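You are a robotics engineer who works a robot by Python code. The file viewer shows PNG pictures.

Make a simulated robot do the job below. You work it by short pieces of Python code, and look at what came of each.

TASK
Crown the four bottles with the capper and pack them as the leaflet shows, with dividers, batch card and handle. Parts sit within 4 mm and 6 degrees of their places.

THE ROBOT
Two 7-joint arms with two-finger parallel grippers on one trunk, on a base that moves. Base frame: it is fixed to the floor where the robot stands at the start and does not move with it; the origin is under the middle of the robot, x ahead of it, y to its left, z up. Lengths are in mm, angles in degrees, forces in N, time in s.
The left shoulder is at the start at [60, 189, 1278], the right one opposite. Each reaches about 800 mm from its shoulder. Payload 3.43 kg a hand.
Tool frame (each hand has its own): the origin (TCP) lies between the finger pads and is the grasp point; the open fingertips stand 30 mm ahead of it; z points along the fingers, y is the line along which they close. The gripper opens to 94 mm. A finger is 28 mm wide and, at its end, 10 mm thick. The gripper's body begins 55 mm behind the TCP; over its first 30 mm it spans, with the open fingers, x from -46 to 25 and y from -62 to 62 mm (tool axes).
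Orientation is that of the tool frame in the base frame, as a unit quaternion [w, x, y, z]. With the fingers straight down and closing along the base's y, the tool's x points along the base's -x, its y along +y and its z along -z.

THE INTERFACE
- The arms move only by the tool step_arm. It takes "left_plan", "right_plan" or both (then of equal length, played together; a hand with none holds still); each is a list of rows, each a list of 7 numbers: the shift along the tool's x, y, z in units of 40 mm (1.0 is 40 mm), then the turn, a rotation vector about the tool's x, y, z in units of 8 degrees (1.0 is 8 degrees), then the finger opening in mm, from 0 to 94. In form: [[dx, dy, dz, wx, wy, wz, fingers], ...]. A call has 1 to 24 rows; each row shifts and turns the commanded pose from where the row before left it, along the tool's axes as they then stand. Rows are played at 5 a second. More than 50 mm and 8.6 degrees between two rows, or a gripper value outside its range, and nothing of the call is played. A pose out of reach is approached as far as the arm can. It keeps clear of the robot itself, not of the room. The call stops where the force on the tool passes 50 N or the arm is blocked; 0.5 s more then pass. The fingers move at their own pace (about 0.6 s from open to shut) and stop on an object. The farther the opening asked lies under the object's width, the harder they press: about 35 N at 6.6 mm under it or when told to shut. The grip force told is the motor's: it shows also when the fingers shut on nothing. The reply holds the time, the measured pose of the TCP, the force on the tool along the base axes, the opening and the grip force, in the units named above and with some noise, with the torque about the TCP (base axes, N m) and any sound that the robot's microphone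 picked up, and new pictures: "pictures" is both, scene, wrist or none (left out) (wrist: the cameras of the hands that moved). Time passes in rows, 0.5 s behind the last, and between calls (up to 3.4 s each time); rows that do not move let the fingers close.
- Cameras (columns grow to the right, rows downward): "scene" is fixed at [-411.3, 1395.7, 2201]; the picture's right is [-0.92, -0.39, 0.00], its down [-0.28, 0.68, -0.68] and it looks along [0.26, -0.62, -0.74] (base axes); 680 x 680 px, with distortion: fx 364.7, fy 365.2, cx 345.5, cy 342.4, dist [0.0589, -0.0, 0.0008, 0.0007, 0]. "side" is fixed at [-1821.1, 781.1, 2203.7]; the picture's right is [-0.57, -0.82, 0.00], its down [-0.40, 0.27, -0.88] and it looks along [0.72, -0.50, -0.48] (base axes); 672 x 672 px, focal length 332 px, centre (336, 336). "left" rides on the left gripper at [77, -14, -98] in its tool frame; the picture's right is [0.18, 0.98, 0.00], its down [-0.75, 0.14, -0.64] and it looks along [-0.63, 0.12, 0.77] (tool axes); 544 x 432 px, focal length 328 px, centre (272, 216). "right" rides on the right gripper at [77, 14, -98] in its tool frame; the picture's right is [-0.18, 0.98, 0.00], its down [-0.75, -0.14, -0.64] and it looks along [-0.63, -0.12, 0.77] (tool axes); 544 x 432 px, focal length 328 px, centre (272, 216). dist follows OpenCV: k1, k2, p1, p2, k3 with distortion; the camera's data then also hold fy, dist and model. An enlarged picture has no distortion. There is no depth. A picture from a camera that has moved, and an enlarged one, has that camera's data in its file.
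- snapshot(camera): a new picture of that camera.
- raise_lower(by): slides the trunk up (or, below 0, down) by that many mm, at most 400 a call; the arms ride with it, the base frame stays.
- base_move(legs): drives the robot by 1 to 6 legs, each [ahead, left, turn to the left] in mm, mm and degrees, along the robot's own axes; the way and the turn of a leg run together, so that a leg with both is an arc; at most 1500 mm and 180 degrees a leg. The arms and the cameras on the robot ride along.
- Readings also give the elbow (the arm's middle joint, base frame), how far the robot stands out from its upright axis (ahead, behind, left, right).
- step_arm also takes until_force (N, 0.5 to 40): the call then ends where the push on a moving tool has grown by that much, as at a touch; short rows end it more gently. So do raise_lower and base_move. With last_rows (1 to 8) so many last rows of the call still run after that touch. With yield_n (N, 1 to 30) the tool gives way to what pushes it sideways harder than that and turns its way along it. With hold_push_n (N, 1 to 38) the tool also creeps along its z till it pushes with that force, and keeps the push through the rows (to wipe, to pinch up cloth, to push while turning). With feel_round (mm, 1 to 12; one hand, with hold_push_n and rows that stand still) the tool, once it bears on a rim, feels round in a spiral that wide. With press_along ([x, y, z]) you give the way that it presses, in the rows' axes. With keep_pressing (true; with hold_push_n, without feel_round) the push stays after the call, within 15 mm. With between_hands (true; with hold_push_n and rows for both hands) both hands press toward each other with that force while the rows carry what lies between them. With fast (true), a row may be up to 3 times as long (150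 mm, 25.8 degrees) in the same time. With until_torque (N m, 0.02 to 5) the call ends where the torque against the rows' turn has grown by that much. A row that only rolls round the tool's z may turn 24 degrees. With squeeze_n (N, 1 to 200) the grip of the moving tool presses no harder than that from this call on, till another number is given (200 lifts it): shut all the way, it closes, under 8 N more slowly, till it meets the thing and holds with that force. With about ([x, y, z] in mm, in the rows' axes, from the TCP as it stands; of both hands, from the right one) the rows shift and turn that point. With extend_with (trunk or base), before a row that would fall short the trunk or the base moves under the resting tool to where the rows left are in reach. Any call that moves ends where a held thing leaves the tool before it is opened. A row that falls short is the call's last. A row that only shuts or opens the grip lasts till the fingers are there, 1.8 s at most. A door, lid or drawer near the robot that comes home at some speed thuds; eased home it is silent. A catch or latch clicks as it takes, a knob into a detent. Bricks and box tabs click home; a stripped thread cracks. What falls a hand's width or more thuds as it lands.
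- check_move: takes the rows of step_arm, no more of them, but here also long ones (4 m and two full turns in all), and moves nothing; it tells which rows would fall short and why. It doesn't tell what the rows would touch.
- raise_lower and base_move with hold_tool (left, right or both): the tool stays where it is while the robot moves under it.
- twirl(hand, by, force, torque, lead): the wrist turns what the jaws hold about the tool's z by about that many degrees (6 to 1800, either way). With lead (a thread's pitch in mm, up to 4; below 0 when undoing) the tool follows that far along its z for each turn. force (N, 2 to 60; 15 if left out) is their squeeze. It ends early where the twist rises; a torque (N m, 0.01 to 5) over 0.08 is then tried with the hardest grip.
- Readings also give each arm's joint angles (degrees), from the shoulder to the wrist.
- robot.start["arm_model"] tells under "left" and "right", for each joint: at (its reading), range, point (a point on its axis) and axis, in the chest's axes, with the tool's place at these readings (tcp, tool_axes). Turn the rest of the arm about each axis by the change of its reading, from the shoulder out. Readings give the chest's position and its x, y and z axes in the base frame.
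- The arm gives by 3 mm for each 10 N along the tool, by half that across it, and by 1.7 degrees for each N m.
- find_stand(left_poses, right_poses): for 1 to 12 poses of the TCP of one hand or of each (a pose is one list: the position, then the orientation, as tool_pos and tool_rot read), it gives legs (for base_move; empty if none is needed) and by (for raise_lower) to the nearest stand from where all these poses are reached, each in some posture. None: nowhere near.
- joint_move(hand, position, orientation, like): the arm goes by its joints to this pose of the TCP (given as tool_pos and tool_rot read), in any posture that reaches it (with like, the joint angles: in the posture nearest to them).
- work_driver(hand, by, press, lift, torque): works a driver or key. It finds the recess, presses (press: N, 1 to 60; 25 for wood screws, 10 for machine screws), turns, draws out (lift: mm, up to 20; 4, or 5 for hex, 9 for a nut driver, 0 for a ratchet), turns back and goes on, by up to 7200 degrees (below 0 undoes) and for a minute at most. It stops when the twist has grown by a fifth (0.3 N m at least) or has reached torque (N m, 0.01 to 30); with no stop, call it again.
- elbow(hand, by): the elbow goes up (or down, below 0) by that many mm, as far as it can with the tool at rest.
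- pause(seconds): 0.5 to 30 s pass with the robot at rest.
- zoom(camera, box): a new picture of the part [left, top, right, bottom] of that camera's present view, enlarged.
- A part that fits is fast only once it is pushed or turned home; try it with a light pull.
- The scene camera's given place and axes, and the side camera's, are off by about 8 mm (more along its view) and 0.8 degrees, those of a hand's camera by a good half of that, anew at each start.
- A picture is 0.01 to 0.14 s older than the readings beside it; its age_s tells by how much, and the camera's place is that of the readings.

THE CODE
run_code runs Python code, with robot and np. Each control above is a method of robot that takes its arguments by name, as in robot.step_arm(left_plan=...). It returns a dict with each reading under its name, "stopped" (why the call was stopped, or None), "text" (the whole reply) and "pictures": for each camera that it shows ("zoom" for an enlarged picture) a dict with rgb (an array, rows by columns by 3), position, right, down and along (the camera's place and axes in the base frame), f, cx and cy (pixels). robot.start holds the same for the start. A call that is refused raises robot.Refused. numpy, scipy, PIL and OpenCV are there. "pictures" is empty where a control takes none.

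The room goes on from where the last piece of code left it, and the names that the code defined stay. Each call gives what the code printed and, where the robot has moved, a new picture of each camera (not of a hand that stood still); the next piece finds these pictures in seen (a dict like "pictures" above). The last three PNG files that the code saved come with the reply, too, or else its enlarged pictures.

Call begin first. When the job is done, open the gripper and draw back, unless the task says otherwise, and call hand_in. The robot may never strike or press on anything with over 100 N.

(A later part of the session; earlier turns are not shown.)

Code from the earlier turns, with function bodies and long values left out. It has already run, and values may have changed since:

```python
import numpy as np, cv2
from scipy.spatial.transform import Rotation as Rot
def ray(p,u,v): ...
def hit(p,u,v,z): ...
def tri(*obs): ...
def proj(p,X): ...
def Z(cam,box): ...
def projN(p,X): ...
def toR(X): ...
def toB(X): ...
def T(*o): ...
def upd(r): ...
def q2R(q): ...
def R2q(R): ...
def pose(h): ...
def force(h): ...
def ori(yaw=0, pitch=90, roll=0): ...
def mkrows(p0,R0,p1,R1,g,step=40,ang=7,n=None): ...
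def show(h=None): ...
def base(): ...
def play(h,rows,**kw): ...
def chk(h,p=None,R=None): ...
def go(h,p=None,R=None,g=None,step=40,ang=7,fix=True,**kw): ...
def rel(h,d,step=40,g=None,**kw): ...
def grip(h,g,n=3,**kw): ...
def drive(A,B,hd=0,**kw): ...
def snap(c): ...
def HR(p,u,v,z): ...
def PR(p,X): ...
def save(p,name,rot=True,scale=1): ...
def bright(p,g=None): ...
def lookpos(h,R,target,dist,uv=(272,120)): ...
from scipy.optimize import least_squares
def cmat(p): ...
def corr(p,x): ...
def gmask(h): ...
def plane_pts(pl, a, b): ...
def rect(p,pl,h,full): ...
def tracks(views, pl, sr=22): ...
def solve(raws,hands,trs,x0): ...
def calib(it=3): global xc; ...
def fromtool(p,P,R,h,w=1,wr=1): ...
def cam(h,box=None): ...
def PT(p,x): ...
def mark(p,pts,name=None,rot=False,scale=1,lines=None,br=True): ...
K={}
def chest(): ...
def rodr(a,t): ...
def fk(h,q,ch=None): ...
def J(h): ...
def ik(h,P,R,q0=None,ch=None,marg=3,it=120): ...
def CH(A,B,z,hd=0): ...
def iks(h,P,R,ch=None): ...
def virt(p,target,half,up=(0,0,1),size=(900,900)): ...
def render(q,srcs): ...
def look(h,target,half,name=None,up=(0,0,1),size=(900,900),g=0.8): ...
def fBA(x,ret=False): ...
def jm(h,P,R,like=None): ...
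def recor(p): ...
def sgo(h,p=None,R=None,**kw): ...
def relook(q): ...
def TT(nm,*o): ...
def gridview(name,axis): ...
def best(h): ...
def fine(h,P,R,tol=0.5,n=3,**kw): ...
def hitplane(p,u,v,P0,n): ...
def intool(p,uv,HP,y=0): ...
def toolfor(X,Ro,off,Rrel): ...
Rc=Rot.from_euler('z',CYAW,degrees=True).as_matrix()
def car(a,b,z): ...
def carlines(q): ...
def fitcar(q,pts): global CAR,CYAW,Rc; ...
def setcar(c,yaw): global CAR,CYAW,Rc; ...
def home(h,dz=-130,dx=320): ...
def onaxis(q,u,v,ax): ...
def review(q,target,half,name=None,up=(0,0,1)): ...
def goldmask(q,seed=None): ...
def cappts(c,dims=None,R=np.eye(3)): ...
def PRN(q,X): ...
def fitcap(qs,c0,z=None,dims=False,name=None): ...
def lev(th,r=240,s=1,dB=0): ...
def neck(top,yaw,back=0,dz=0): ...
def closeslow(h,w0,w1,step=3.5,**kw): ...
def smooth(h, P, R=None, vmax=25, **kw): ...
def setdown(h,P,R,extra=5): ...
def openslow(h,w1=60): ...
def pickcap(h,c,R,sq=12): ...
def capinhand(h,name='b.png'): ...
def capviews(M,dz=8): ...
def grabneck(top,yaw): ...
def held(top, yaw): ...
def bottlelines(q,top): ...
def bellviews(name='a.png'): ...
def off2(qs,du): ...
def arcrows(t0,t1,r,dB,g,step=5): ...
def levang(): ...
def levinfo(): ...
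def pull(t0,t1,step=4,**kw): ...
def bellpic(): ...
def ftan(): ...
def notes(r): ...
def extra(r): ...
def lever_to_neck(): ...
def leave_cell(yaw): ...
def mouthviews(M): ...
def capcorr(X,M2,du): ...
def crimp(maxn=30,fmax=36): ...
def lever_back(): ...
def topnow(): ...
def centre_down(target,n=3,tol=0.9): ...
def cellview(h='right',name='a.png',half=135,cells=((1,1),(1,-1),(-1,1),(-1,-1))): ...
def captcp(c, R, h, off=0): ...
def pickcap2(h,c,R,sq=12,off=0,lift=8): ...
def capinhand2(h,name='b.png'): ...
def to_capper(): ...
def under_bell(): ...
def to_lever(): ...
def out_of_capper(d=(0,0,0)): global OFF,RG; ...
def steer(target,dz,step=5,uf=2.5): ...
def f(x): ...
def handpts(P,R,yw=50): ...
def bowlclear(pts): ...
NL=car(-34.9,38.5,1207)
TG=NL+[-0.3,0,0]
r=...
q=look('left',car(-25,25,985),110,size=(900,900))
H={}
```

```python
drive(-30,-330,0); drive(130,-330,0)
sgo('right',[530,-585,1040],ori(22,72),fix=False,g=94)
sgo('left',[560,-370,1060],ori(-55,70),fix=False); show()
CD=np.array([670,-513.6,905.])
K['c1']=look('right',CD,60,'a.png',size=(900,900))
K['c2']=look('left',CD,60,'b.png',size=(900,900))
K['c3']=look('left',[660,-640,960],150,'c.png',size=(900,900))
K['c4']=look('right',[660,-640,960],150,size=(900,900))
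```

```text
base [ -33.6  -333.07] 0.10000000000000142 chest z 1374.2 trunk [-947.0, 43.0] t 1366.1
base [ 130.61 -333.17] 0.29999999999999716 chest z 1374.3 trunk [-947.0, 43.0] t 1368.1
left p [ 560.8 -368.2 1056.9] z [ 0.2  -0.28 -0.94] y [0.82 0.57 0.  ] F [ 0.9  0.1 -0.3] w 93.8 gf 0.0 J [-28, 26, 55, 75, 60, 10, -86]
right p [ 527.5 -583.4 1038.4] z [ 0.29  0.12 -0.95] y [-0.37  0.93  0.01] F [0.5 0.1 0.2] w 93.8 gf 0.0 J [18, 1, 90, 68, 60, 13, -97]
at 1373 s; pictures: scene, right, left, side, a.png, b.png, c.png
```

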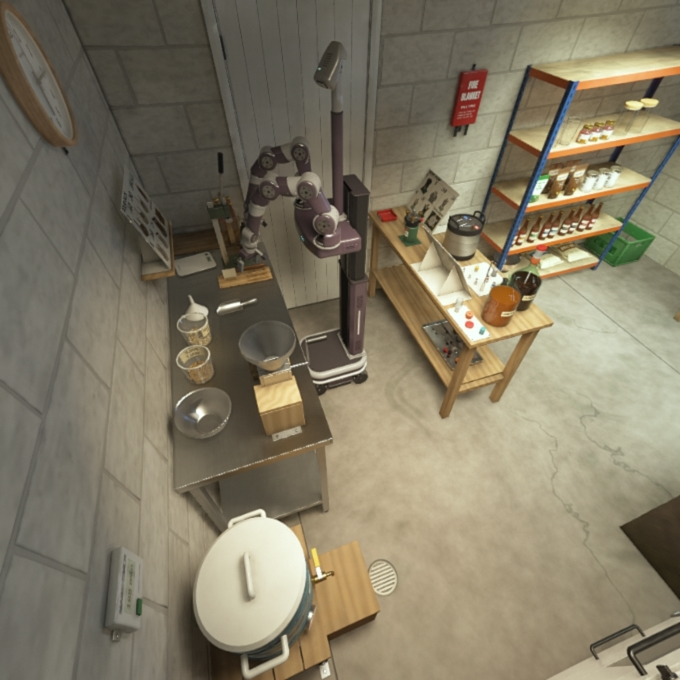

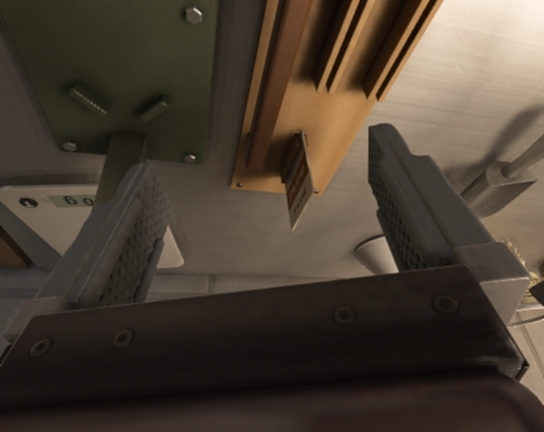

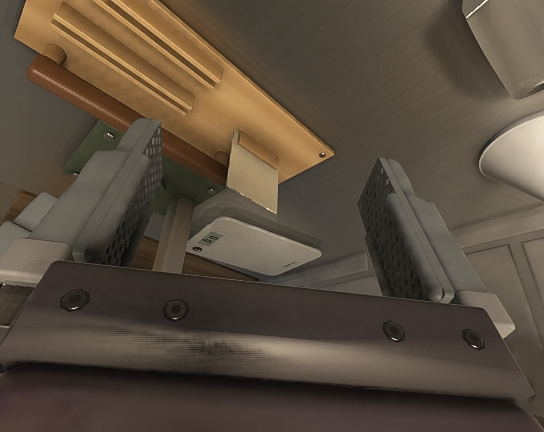

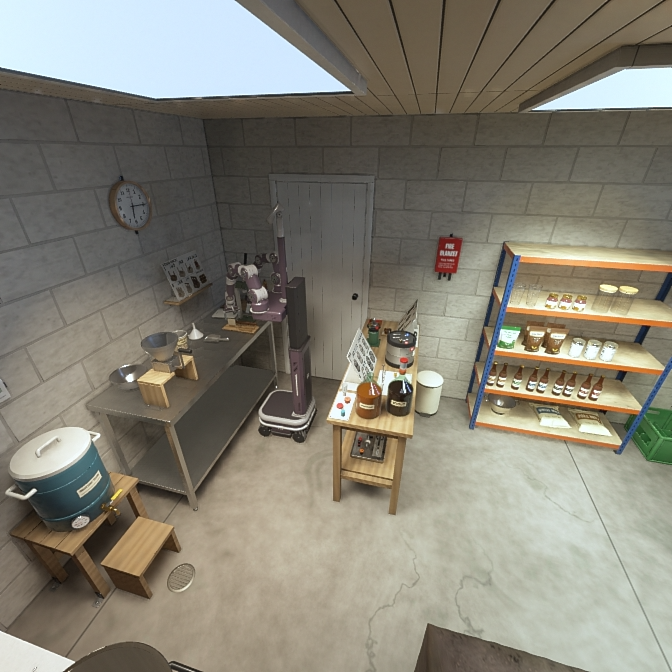

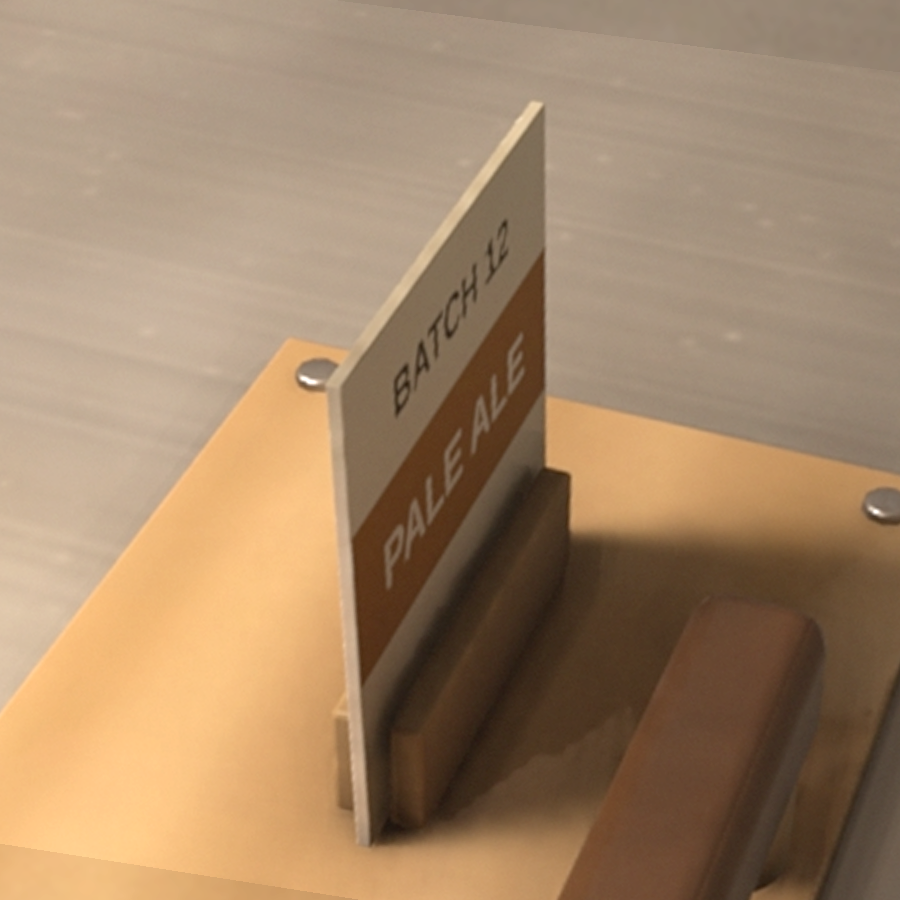

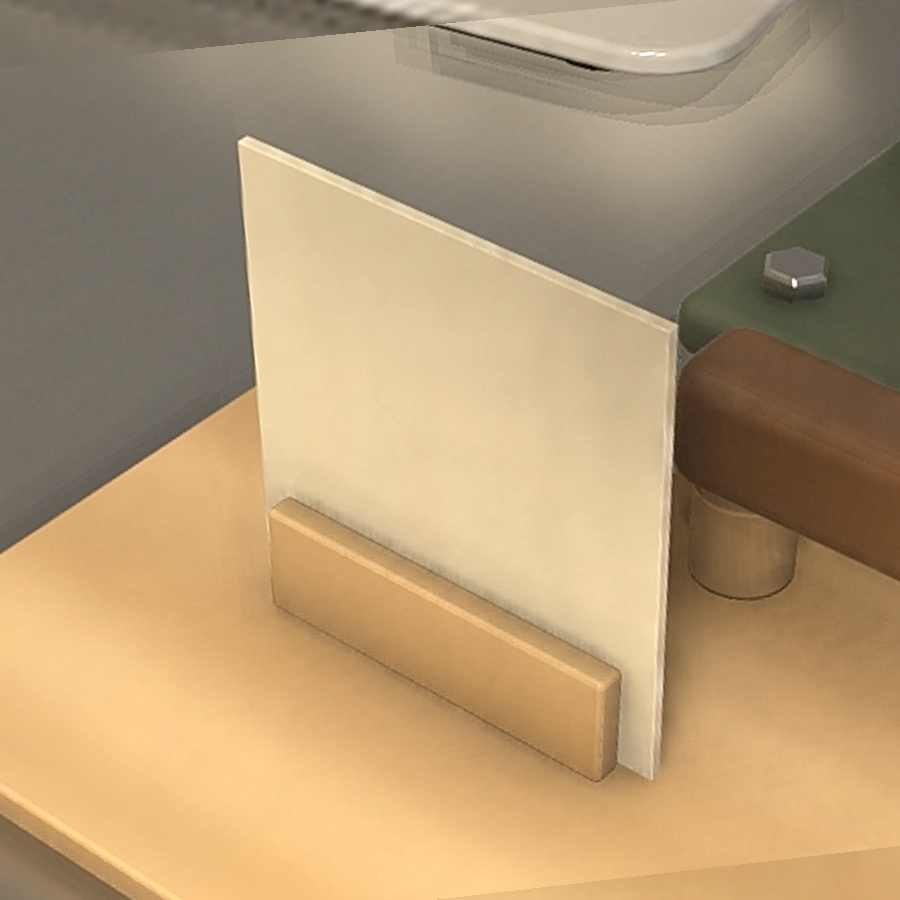

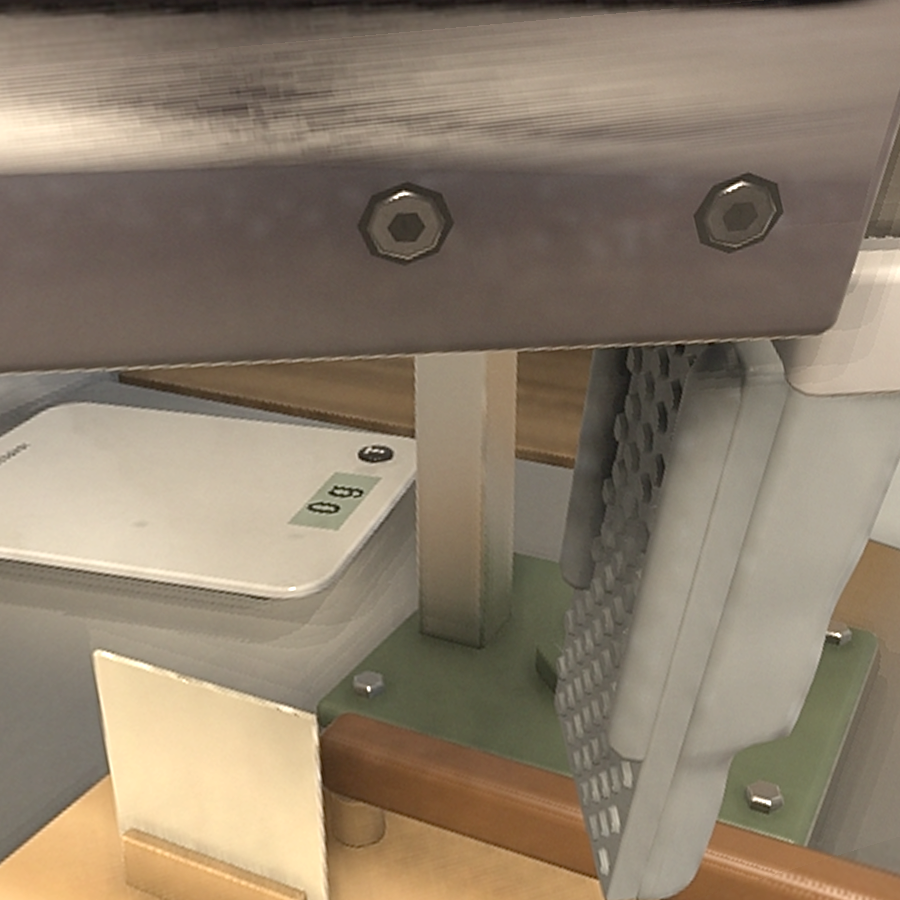

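```python
a1=TT('top far',('c1',537,102),('c2',243,139))
a2=TT('top near',('c1',334,386),('c2',674,328))
a3=TT('bottom near',('c1',364,845),('c2',656,776))
print('width',np.linalg.norm(a1-a2),'height',np.linalg.norm(a3-a2))
for uv in [(421,633),(482,648),(511,617)]: print('column',HR(K['c3'],*uv,871.5).round(1))
print('thick',np.linalg.norm(HR(K['c1'],327,386,a2[2])-HR(K['c1'],341,388,a2[2])))
sgo('left',[560,-330,1230],ori(-15,35),fix=False)
q=look('left',[940,-410,1330],290,'a.png',size=(1400,1000))
```

```text
top far [ 704.7 -513.1  939.8] [0.4 0.4]
top near [ 634.9 -512.9  939.7] [0.4 0.4]
bottom near [ 634.8 -515.   865.1] [0.4 0.4]
width 69.77318685137736 height 74.69716089568473
column [ 683.5 -662.7  871.5]
column [ 658.  -663.1  871.5]
column [ 657.5 -689.   871.5]
thick 1.6593496813205029
Traceback (most recent call last):
  File "code170", line 8, in <module>
    sgo('left',[560,-330,1230],ori(-15,35),fix=False)
    ~~~^^^^^^^^^^^^^^^^^^^^^^^^^^^^^^^^^^^^^^^^^^^^^^
  File "code26", line 4, in sgo
    if 'every row' not in t: raise RuntimeError(t)
                             ^^^^^^^^^^^^^^^^^^^^^
RuntimeError: left hand would fall short: row 4, 5, 6, 7, 8 (row 4: joint 2, 3 at its end (1 is at the shoulder); short by 8.0 mm and 3.0 degrees; another posture of the arm reaches the last pose; with extend_with the robot looks for a place from which the rows are in reach)
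at 1373 s; pictures: scene, side
```

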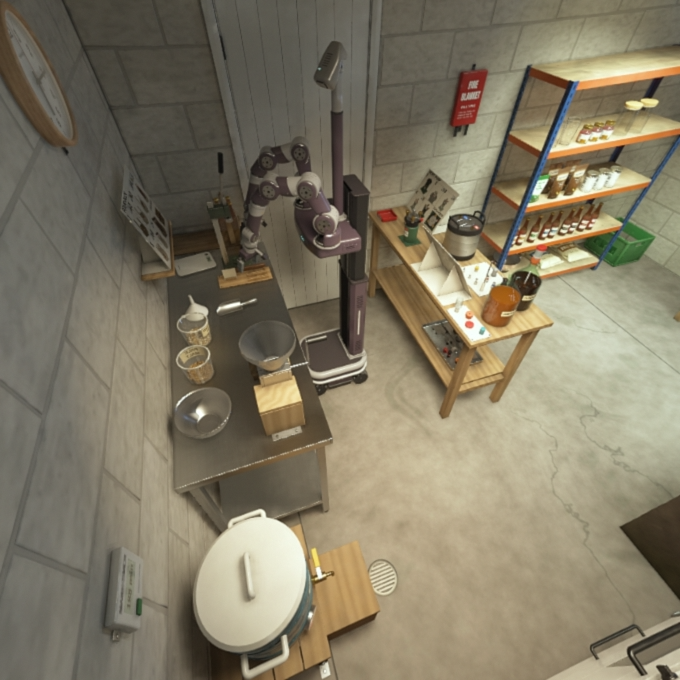

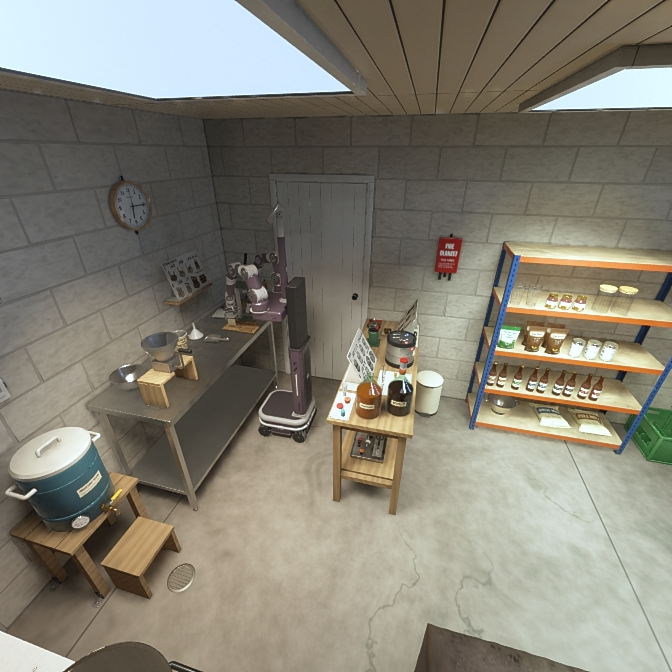

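```python
sgo('left',[590,-320,1060],ori(-62,68),fix=False)
RK=ori(90,80); tip=np.array([669.8,-513.5,922])+6*RK[:,0]; PK=tip-30*RK[:,2]; print(PK)
sgo('right',[530,-520,1030],ori(22,84),fix=False,g=86); show('right')
sgo('right',[560,-485,1010],RK,fix=False); show('right')
sgo('right',[PK[0],-485,995],RK,fix=False,step=25); show('right')
q=look('left',[660,-590,1040],140,'a.png',size=(900,900))
K['c5']=look('right',[670,-513,915],70,'b.png',size=(800,800))
```

```text
[ 669.8  -524.62  950.5 ]
right p [ 536.1 -519.8 1029.6] z [ 0.1   0.03 -0.99] y [-0.38  0.93 -0.01] F [-0.   0.1  0.2] w 85.6 gf 0.1 J [2, 34, 39, 99, 45, 3, -68]
right p [ 556.6 -486.7 1012.5] z [ 0.    0.18 -0.98] y [-1. -0. -0.] F [-0.2 -0.1  0.4] w 85.6 gf 0.0 J [1, 32, 56, 73, 30, 21, -119]
right p [ 671.4 -485.6  997.9] z [-0.01  0.17 -0.98] y [-1.   -0.    0.01] F [ 0.9  0.7 -0.3] w 85.6 gf 0.0 J [0, 57, 35, 51, 16, 38, -103]
at 1380 s; pictures: scene, right, left, side, a.png, b.png
```

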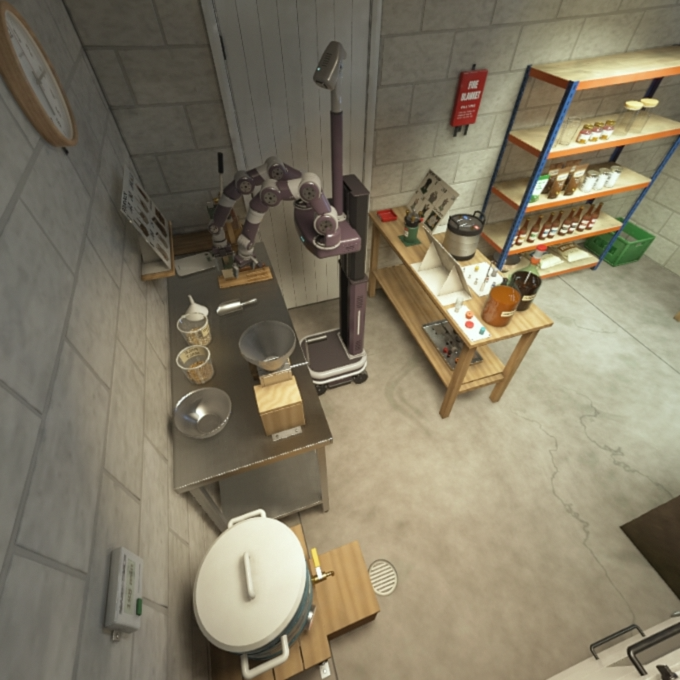

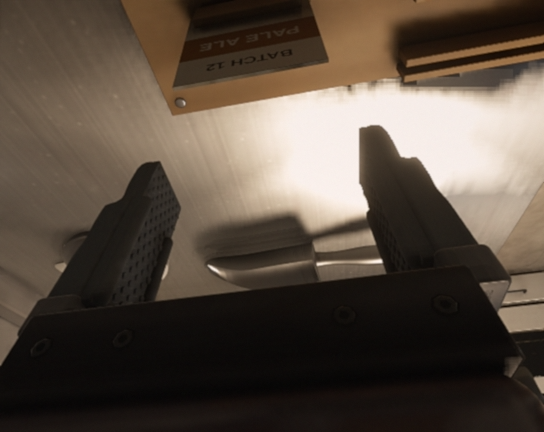

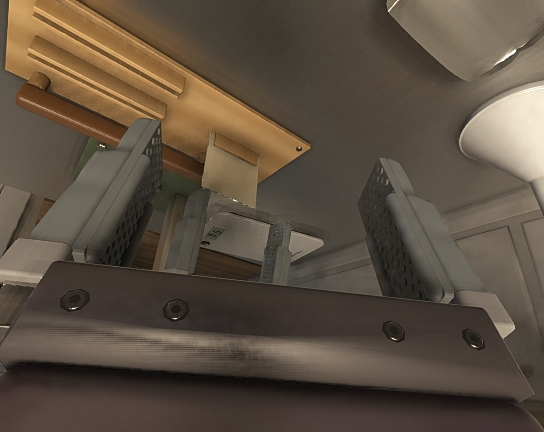

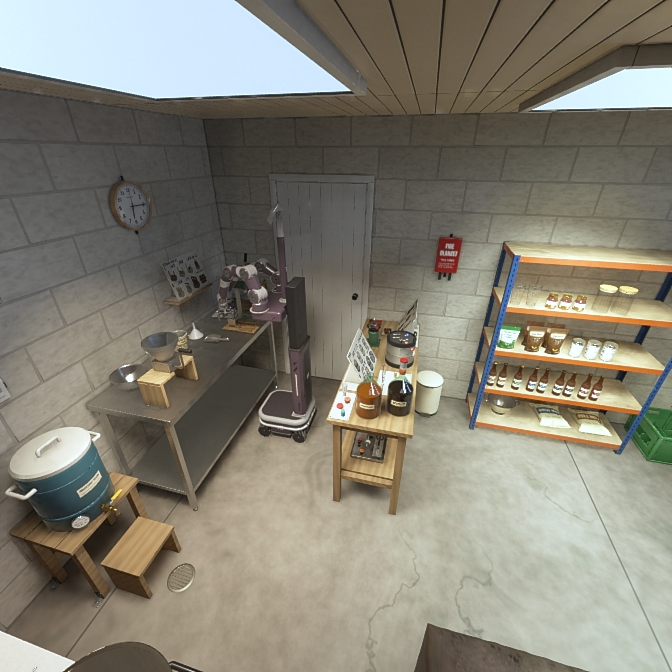

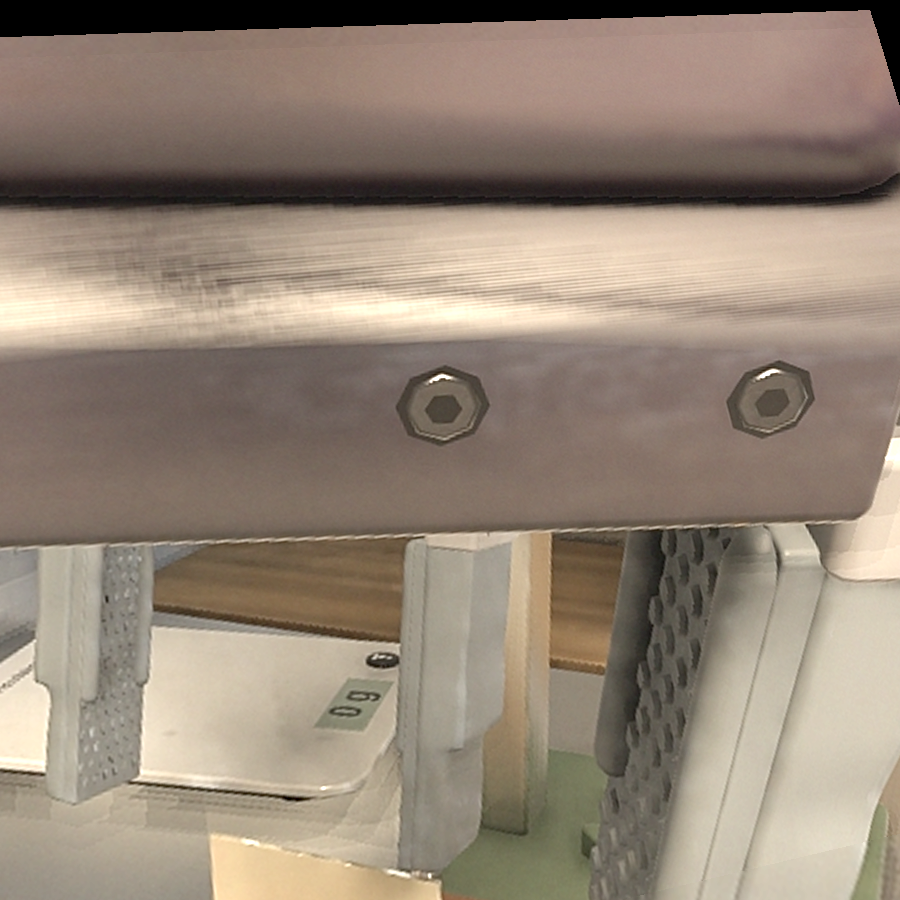

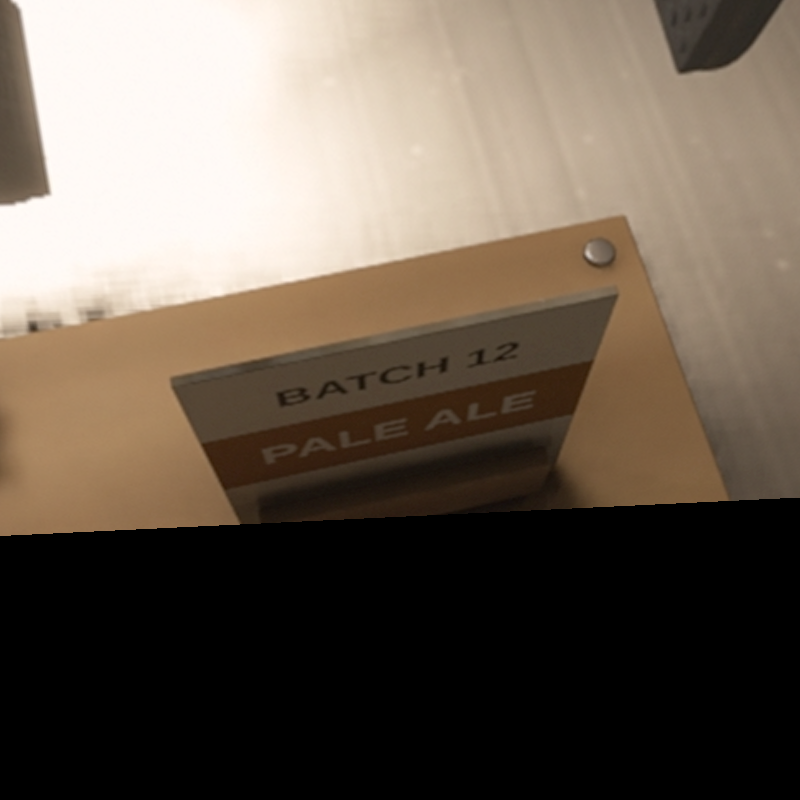

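```python
print(HR(K['c5'],171,382,939.8),HR(K['c5'],616,290,939.8))
sgo('right',PK+[0,12,28],RK,step=10,until_force=2.5,fix=False)
sgo('right',PK+[0,0,24],RK,step=4,until_force=2.5,fix=False)
sgo('right',PK,RK,step=5,until_force=2.5); fine('right',PK,RK,n=2,tol=0.7,until_force=2.5); show('right')
K['c6']=look('left',[670,-513,920],65,'a.png',size=(900,900))
K['c7']=look('right',[670,-513,915],60,'b.png',size=(800,800))
save(Z('scene',[190,200,290,300]),'c.png',False)
```

```text
[ 634.88 -512.2   939.8 ] [ 704.66 -512.74  939.8 ]
fine err [-1.6  0.5  0.3] 0.3
right p [ 671.4 -524.6  950.6] z [-0.    0.17 -0.98] y [-1. -0.  0.] F [ 0.1  0.1 -0.1] w 85.6 gf 0.1 J [5, 66, 33, 45, 16, 37, -108]
at 1386 s; pictures: scene, right, side, a.png, b.png, c.png
```

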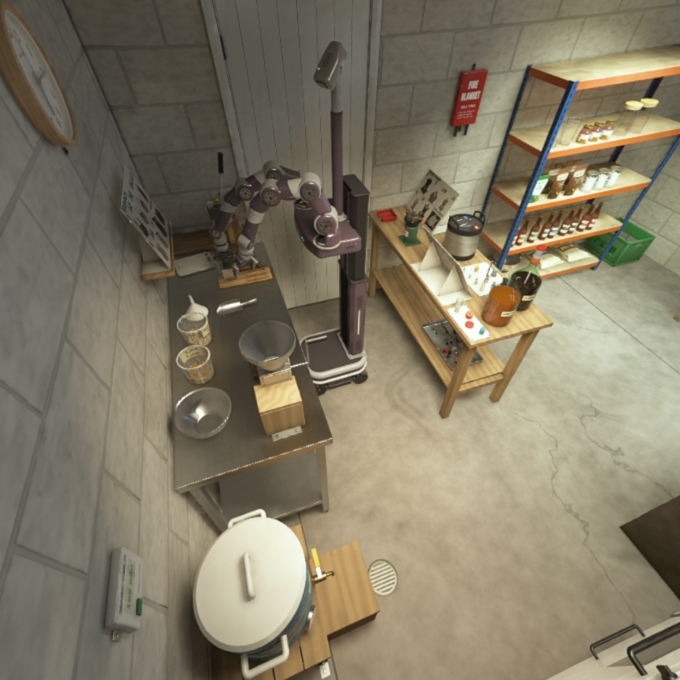

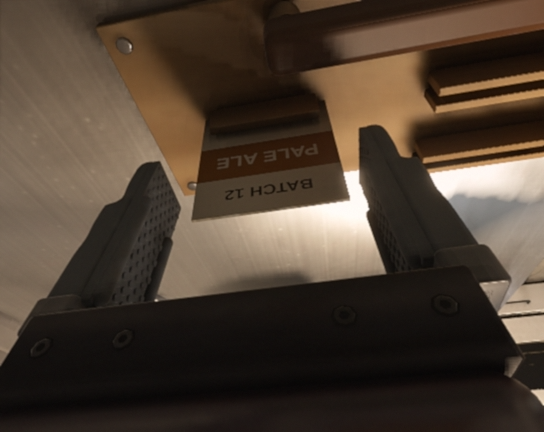

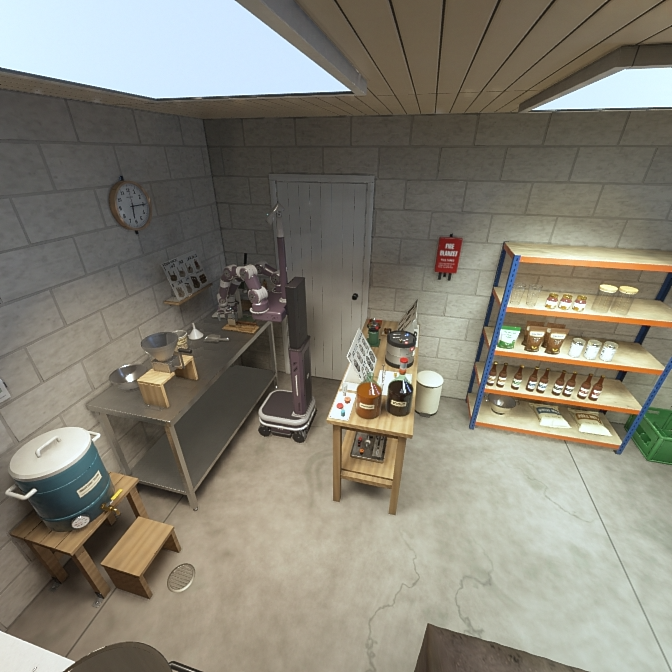

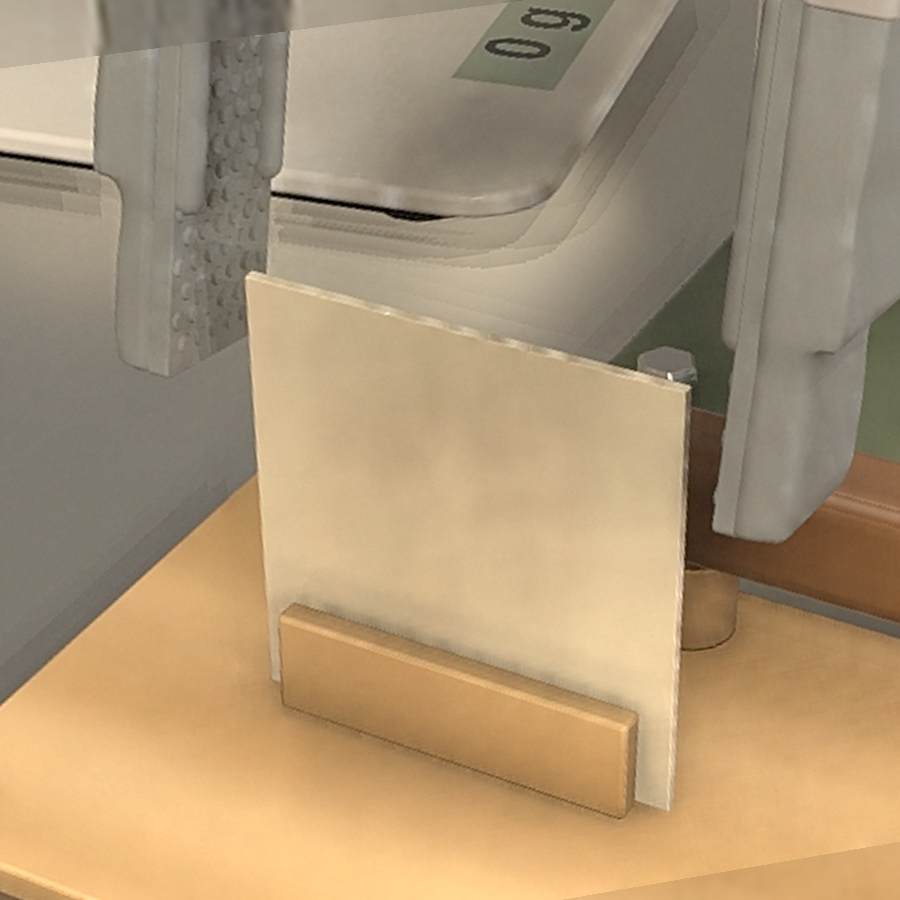

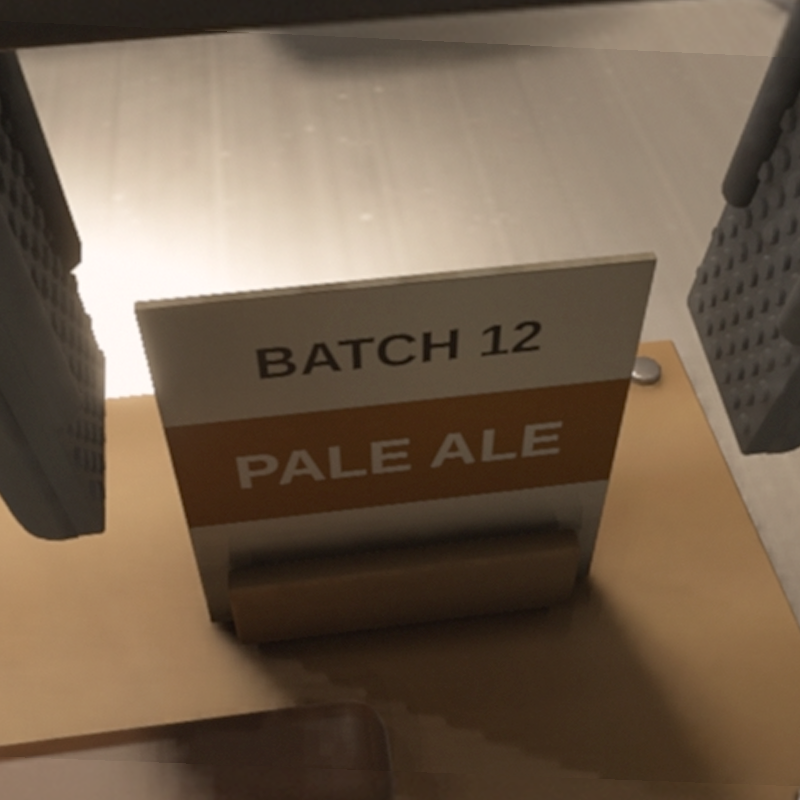

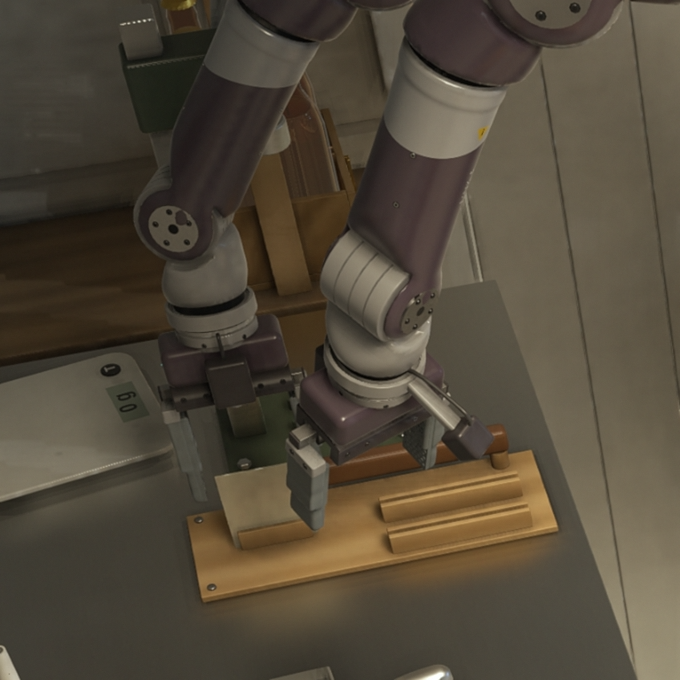

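```python
closeslow('right',82,64,squeeze_n=15); show('right')
r=rel('right',[0,0.7,26],step=4,until_force=3); show('right')
r=rel('right',[0,30,30],step=10); show('right')
p,r_=best('right'); c=p+r_@[-2,0,50]
K['c6']=look('left',c,60,'a.png',size=(900,900))
K['c7']=look('right',c,55,'b.png',size=(900,900))
```

```text
right p [ 671.2 -524.9  950.2] z [-0.    0.18 -0.98] y [-1. -0.  0.] F [ 0.2 -0.3  0.2] w 69.3 gf 12.9 J [5, 67, 33, 45, 17, 37, -109]
right p [ 671.3 -523.3  977.6] z [-0.01  0.18 -0.98] y [-1.   -0.    0.01] F [-0.  -0.5  0. ] w 69.3 gf 12.9 J [5, 61, 34, 48, 17, 38, -108]
right p [ 672.  -490.2 1005.9] z [-0.01  0.18 -0.98] y [-1.   -0.    0.01] F [0.3 0.  0.3] w 69.3 gf 12.8 J [1, 56, 35, 52, 17, 38, -104]
at 1392 s; pictures: scene, right, side, a.png, b.png
```

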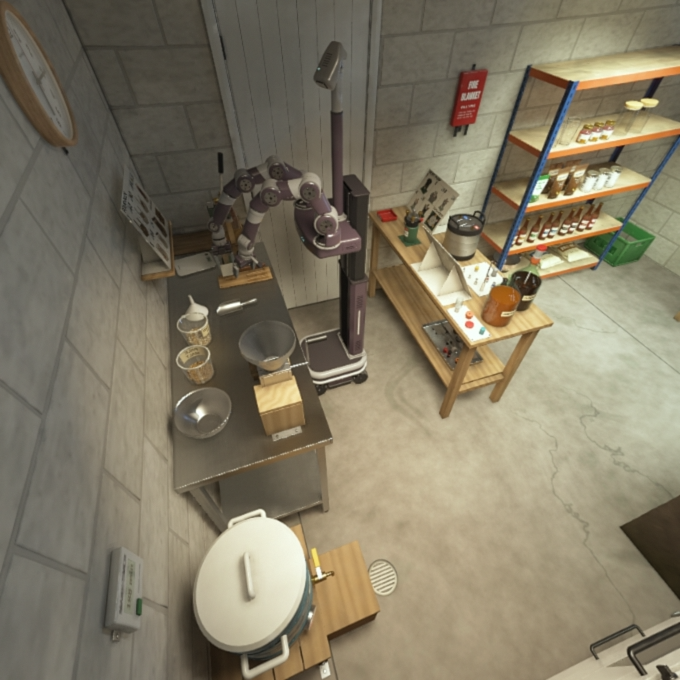

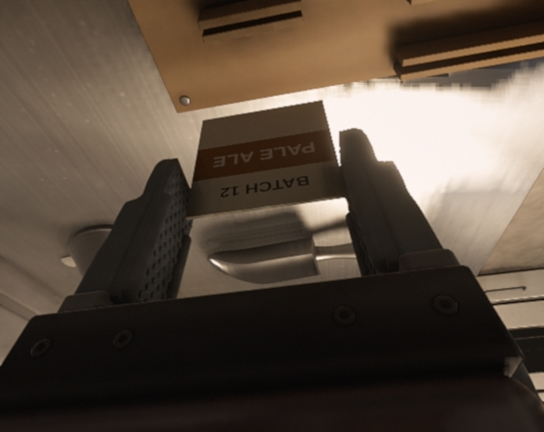

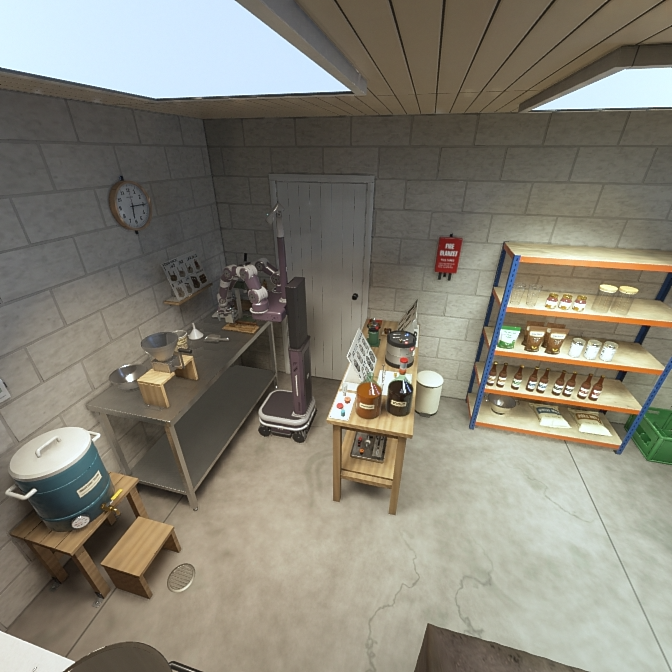

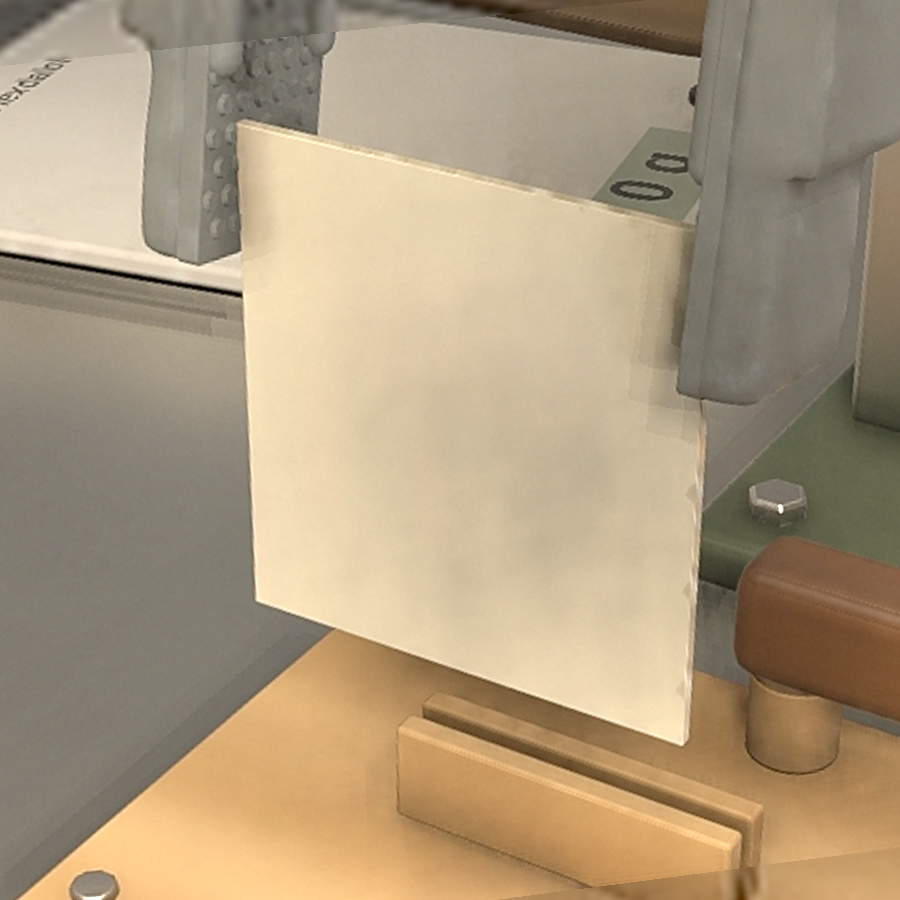

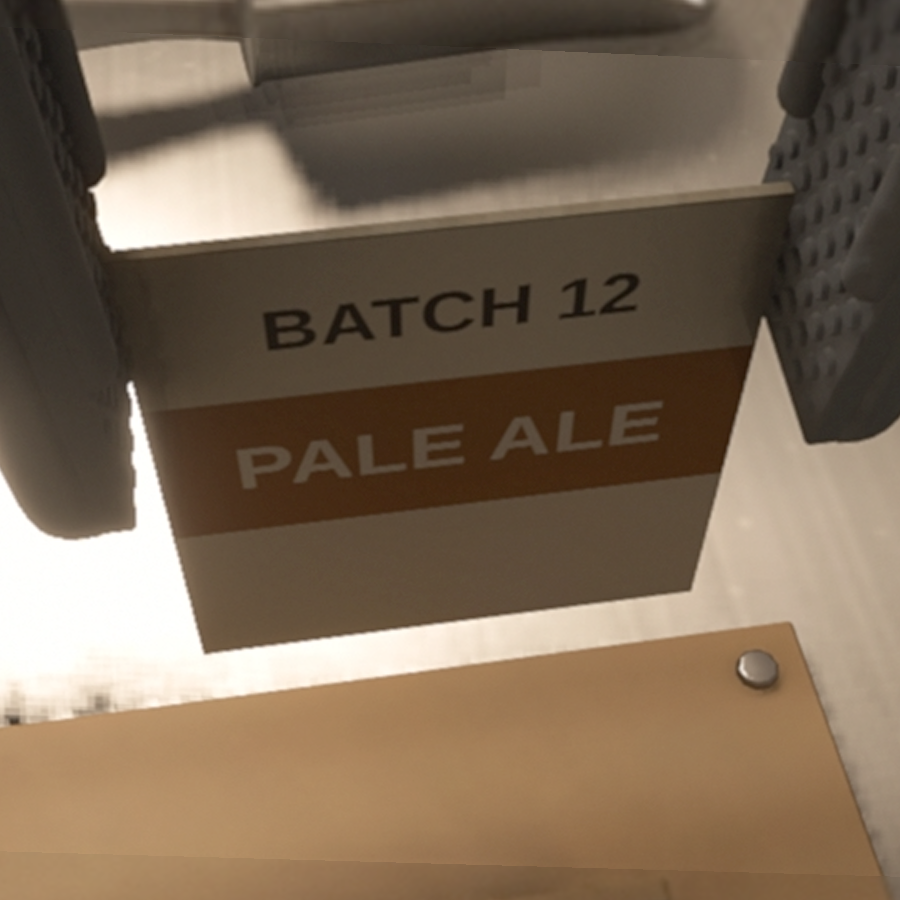

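```python
CW,CHt,CTh=70.,75.,1.8
def cpt(sa,sb,sz): return np.array([sa*CTh/2,sb*CW/2,sz*CHt])
def fitcard(obs,X0,R0):
    def f(x):
        Rr=Rot.from_rotvec(x[3:]).as_matrix()@R0; out=[]
        for k,m,uv in obs:
            X=x[:3]+Rr@m; q=K[k]; out+=list((np.array(PR(q,X))-uv)*np.linalg.norm(toR(q['position'])-X)/q['f'])
        return out
    s=least_squares(f,np.r_[X0,0,0,0]); print('res',s.fun.round(1)); return s.x[:3],Rot.from_rotvec(s.x[3:]).as_matrix()@R0
obsC=[('c6',cpt(1,-1,1),(237,123)),('c6',cpt(1,-1,0),(256,600)),('c6',cpt(1,1,0),(684,746)),('c7',cpt(-1,-1,1),(794,193)),('c7',cpt(1,-1,1),(790,182)),('c7',cpt(-1,-1,0),(692,589)),('c7',cpt(-1,1,0),(204,653))]
Xc,Rcd=fitcard(obsC,[670,-480,920],Rot.from_euler('z',90,degrees=True).as_matrix())
p,r_=K['c7']['P'],K['c7']['R']; COFF=r_.T@(Xc-p); CREL=r_.T@Rcd
print(Xc,Rot.from_matrix(Rcd).as_euler('ZYX',degrees=True),COFF,'\n',CREL.round(3))
P,R=toolfor(car(-76.5,0,880),Rc,COFF,CREL); print(P,R.round(3))
```

```text
res [-0.3 -0.5 -0.5 -0.1 -0.6  0.1 -0.   0.1 -0.1 -0.  -0.3  0.4 -0.7  0.4]
[ 670.71 -481.51  921.35] [89.52 -0.9   0.11] [ 5.93  0.52 84.83] 
 [[-0.99 -0.01 -0.16]
 [-0.01  1.    0.  ]
 [ 0.16  0.   -0.99]]
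[ 515.46 -997.4   964.67] [[-0.99 -0.    0.16]
 [-0.    1.    0.  ]
 [-0.16  0.   -0.99]]
at 1392 s; pictures: none, as the robot has not moved
```

```python
sgo('left',[520,-230,1180],ori(-20,85),fix=False); home('left')
smooth('right',[560,-485,1040],ori(90,84)); show('right')
smooth('right',[540,-520,1070],ori(0,86)); show('right')
drive(-10,-333,0); drive(-10,-700,0); show()
```

```text
right p [ 559.5 -486.4 1039.1] z [-0.    0.11 -0.99] y [-1.  0.  0.] F [-0.6 -0.3 -0.1] w 69.3 gf 13.0 J [-2, 33, 53, 76, 19, 19, -106]
right p [ 539.1 -518.  1072. ] z [ 0.07 -0.   -1.  ] y [-0.01  1.   -0.  ] F [ 0.3  0.3 -0.1] w 69.3 gf 12.6 J [0, 35, 33, 102, -2, 6, 2]
base [ -13.82 -330.69] 0.3999999999999986 chest z 1379.0 trunk [-951.0, 39.0] t 1404.1
base [  -9.08 -696.94] 0.3999999999999986 chest z 1378.3 trunk [-951.0, 39.0] t 1406.3
left p [ 310.9 -506.8 1233.3] z [-0.01  0.   -1.  ] y [-0.01  1.    0.  ] F [ 0.1  0.2 -0.5] w 93.8 gf 0.1 J [1, 9, 13, 134, 0, 25, -1]
right p [ 401.6 -884.2 1071.6] z [ 0.07  0.   -1.  ] y [-0.01  1.    0.  ] F [ 0.4 -0.5  0.8] w 69.3 gf 12.4 J [0, 35, 33, 102, -2, 6, 2]
at 1406 s; pictures: scene, right, left, side
```

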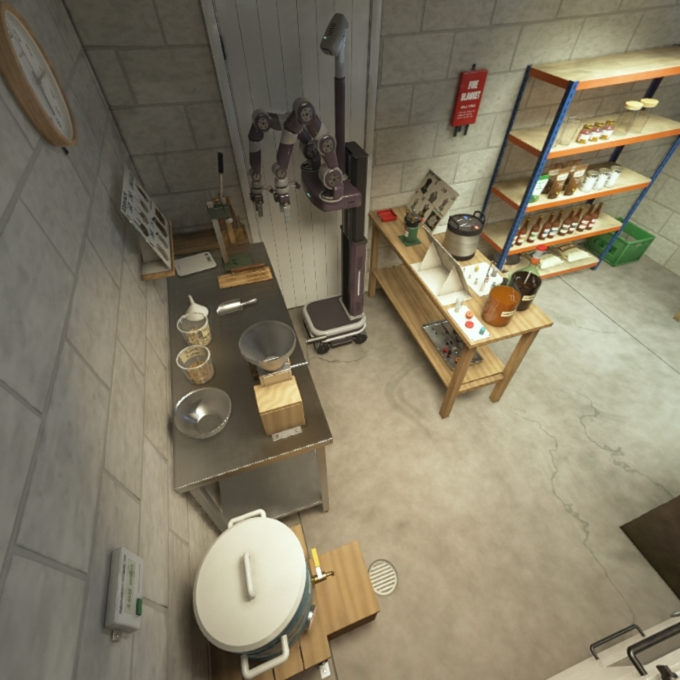

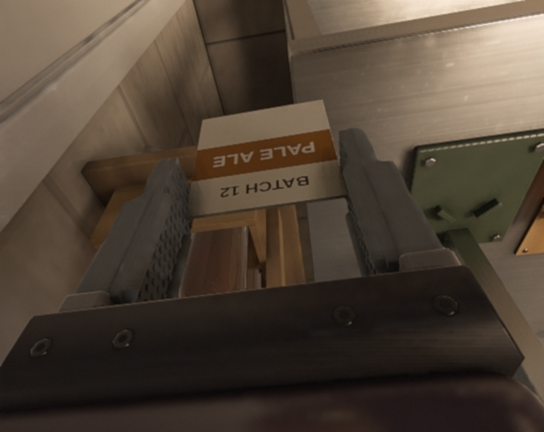

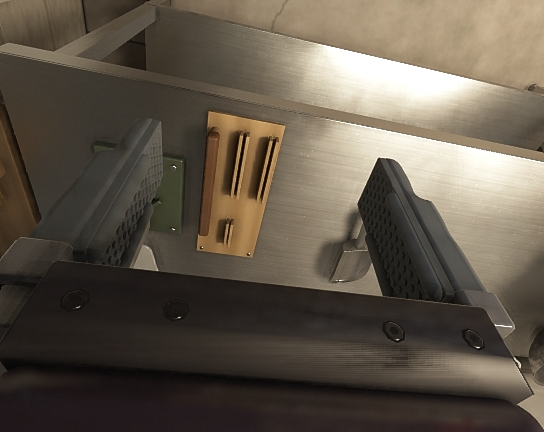

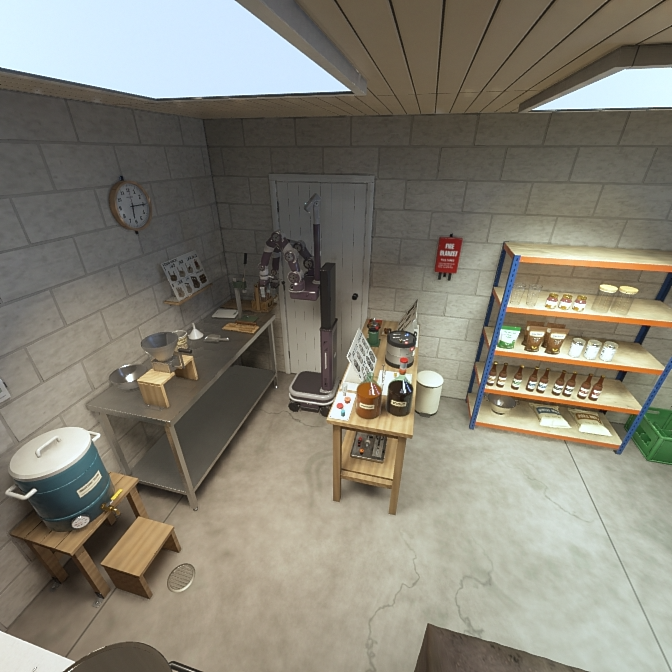

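```python
def cardpose(a,b,z,lean=0,yaw=0):
    # bottom centre in carrier coordinates; lean>0 tips the top toward the robot
    return toolfor(car(a,b,z),Rc@Rot.from_euler('ZY',[yaw,-lean],degrees=True).as_matrix(),COFF,CREL)
smooth('right',*cardpose(-110,0,960,2)); smooth('right',*cardpose(-95,0,930,2),vmax=10); show('right')
sgo('left',[430,-560,1170],ori(-55,65),fix=False); sgo('left',[470,-815,1035],ori(-78,60),fix=False); show()
def cardlines(q):
    p,r_=best('right'); X=p+r_@COFF; Rr=r_@CREL
    return [[PR(q,X+Rr@cpt(-1,b,z)) for b,z in [(-1,1),(-1,0),(1,0),(1,1),(-1,1)]]]
c=car(-80,0,918)
K['d1']=look('left',c,55,size=(1000,1000)); K['d2']=look('right',c,55,size=(1000,1000))
mark(K['d1'],[],'a.png',lines=cardlines(K['d1']),br=False); mark(K['d2'],[],'b.png',lines=cardlines(K['d2']),br=False)
```

```text
right p [ 492.9 -998.9 1014.6] z [ 0.2  -0.   -0.98] y [ 0.01  1.   -0.  ] F [-0.6  0.1  0.5] w 69.3 gf 13.0 J [17, 51, 33, 75, 18, 10, -34]
left p [ 468.8 -816.3 1034.7] z [ 0.1  -0.49 -0.86] y [ 0.98  0.21 -0.  ] F [ 0.3 -0.9 -0.4] w 93.8 gf 0.1 J [-28, 52, 45, 52, 66, 25, -110]
right p [ 493.  -998.4 1014.2] z [ 0.2   0.   -0.98] y [0.01 1.   0.  ] F [ 0.2 -0.4 -0.3] w 69.3 gf 13.0 J [17, 52, 34, 75, 19, 10, -34]
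at 1415 s; pictures: scene, right, left, side, a.png, b.png
```

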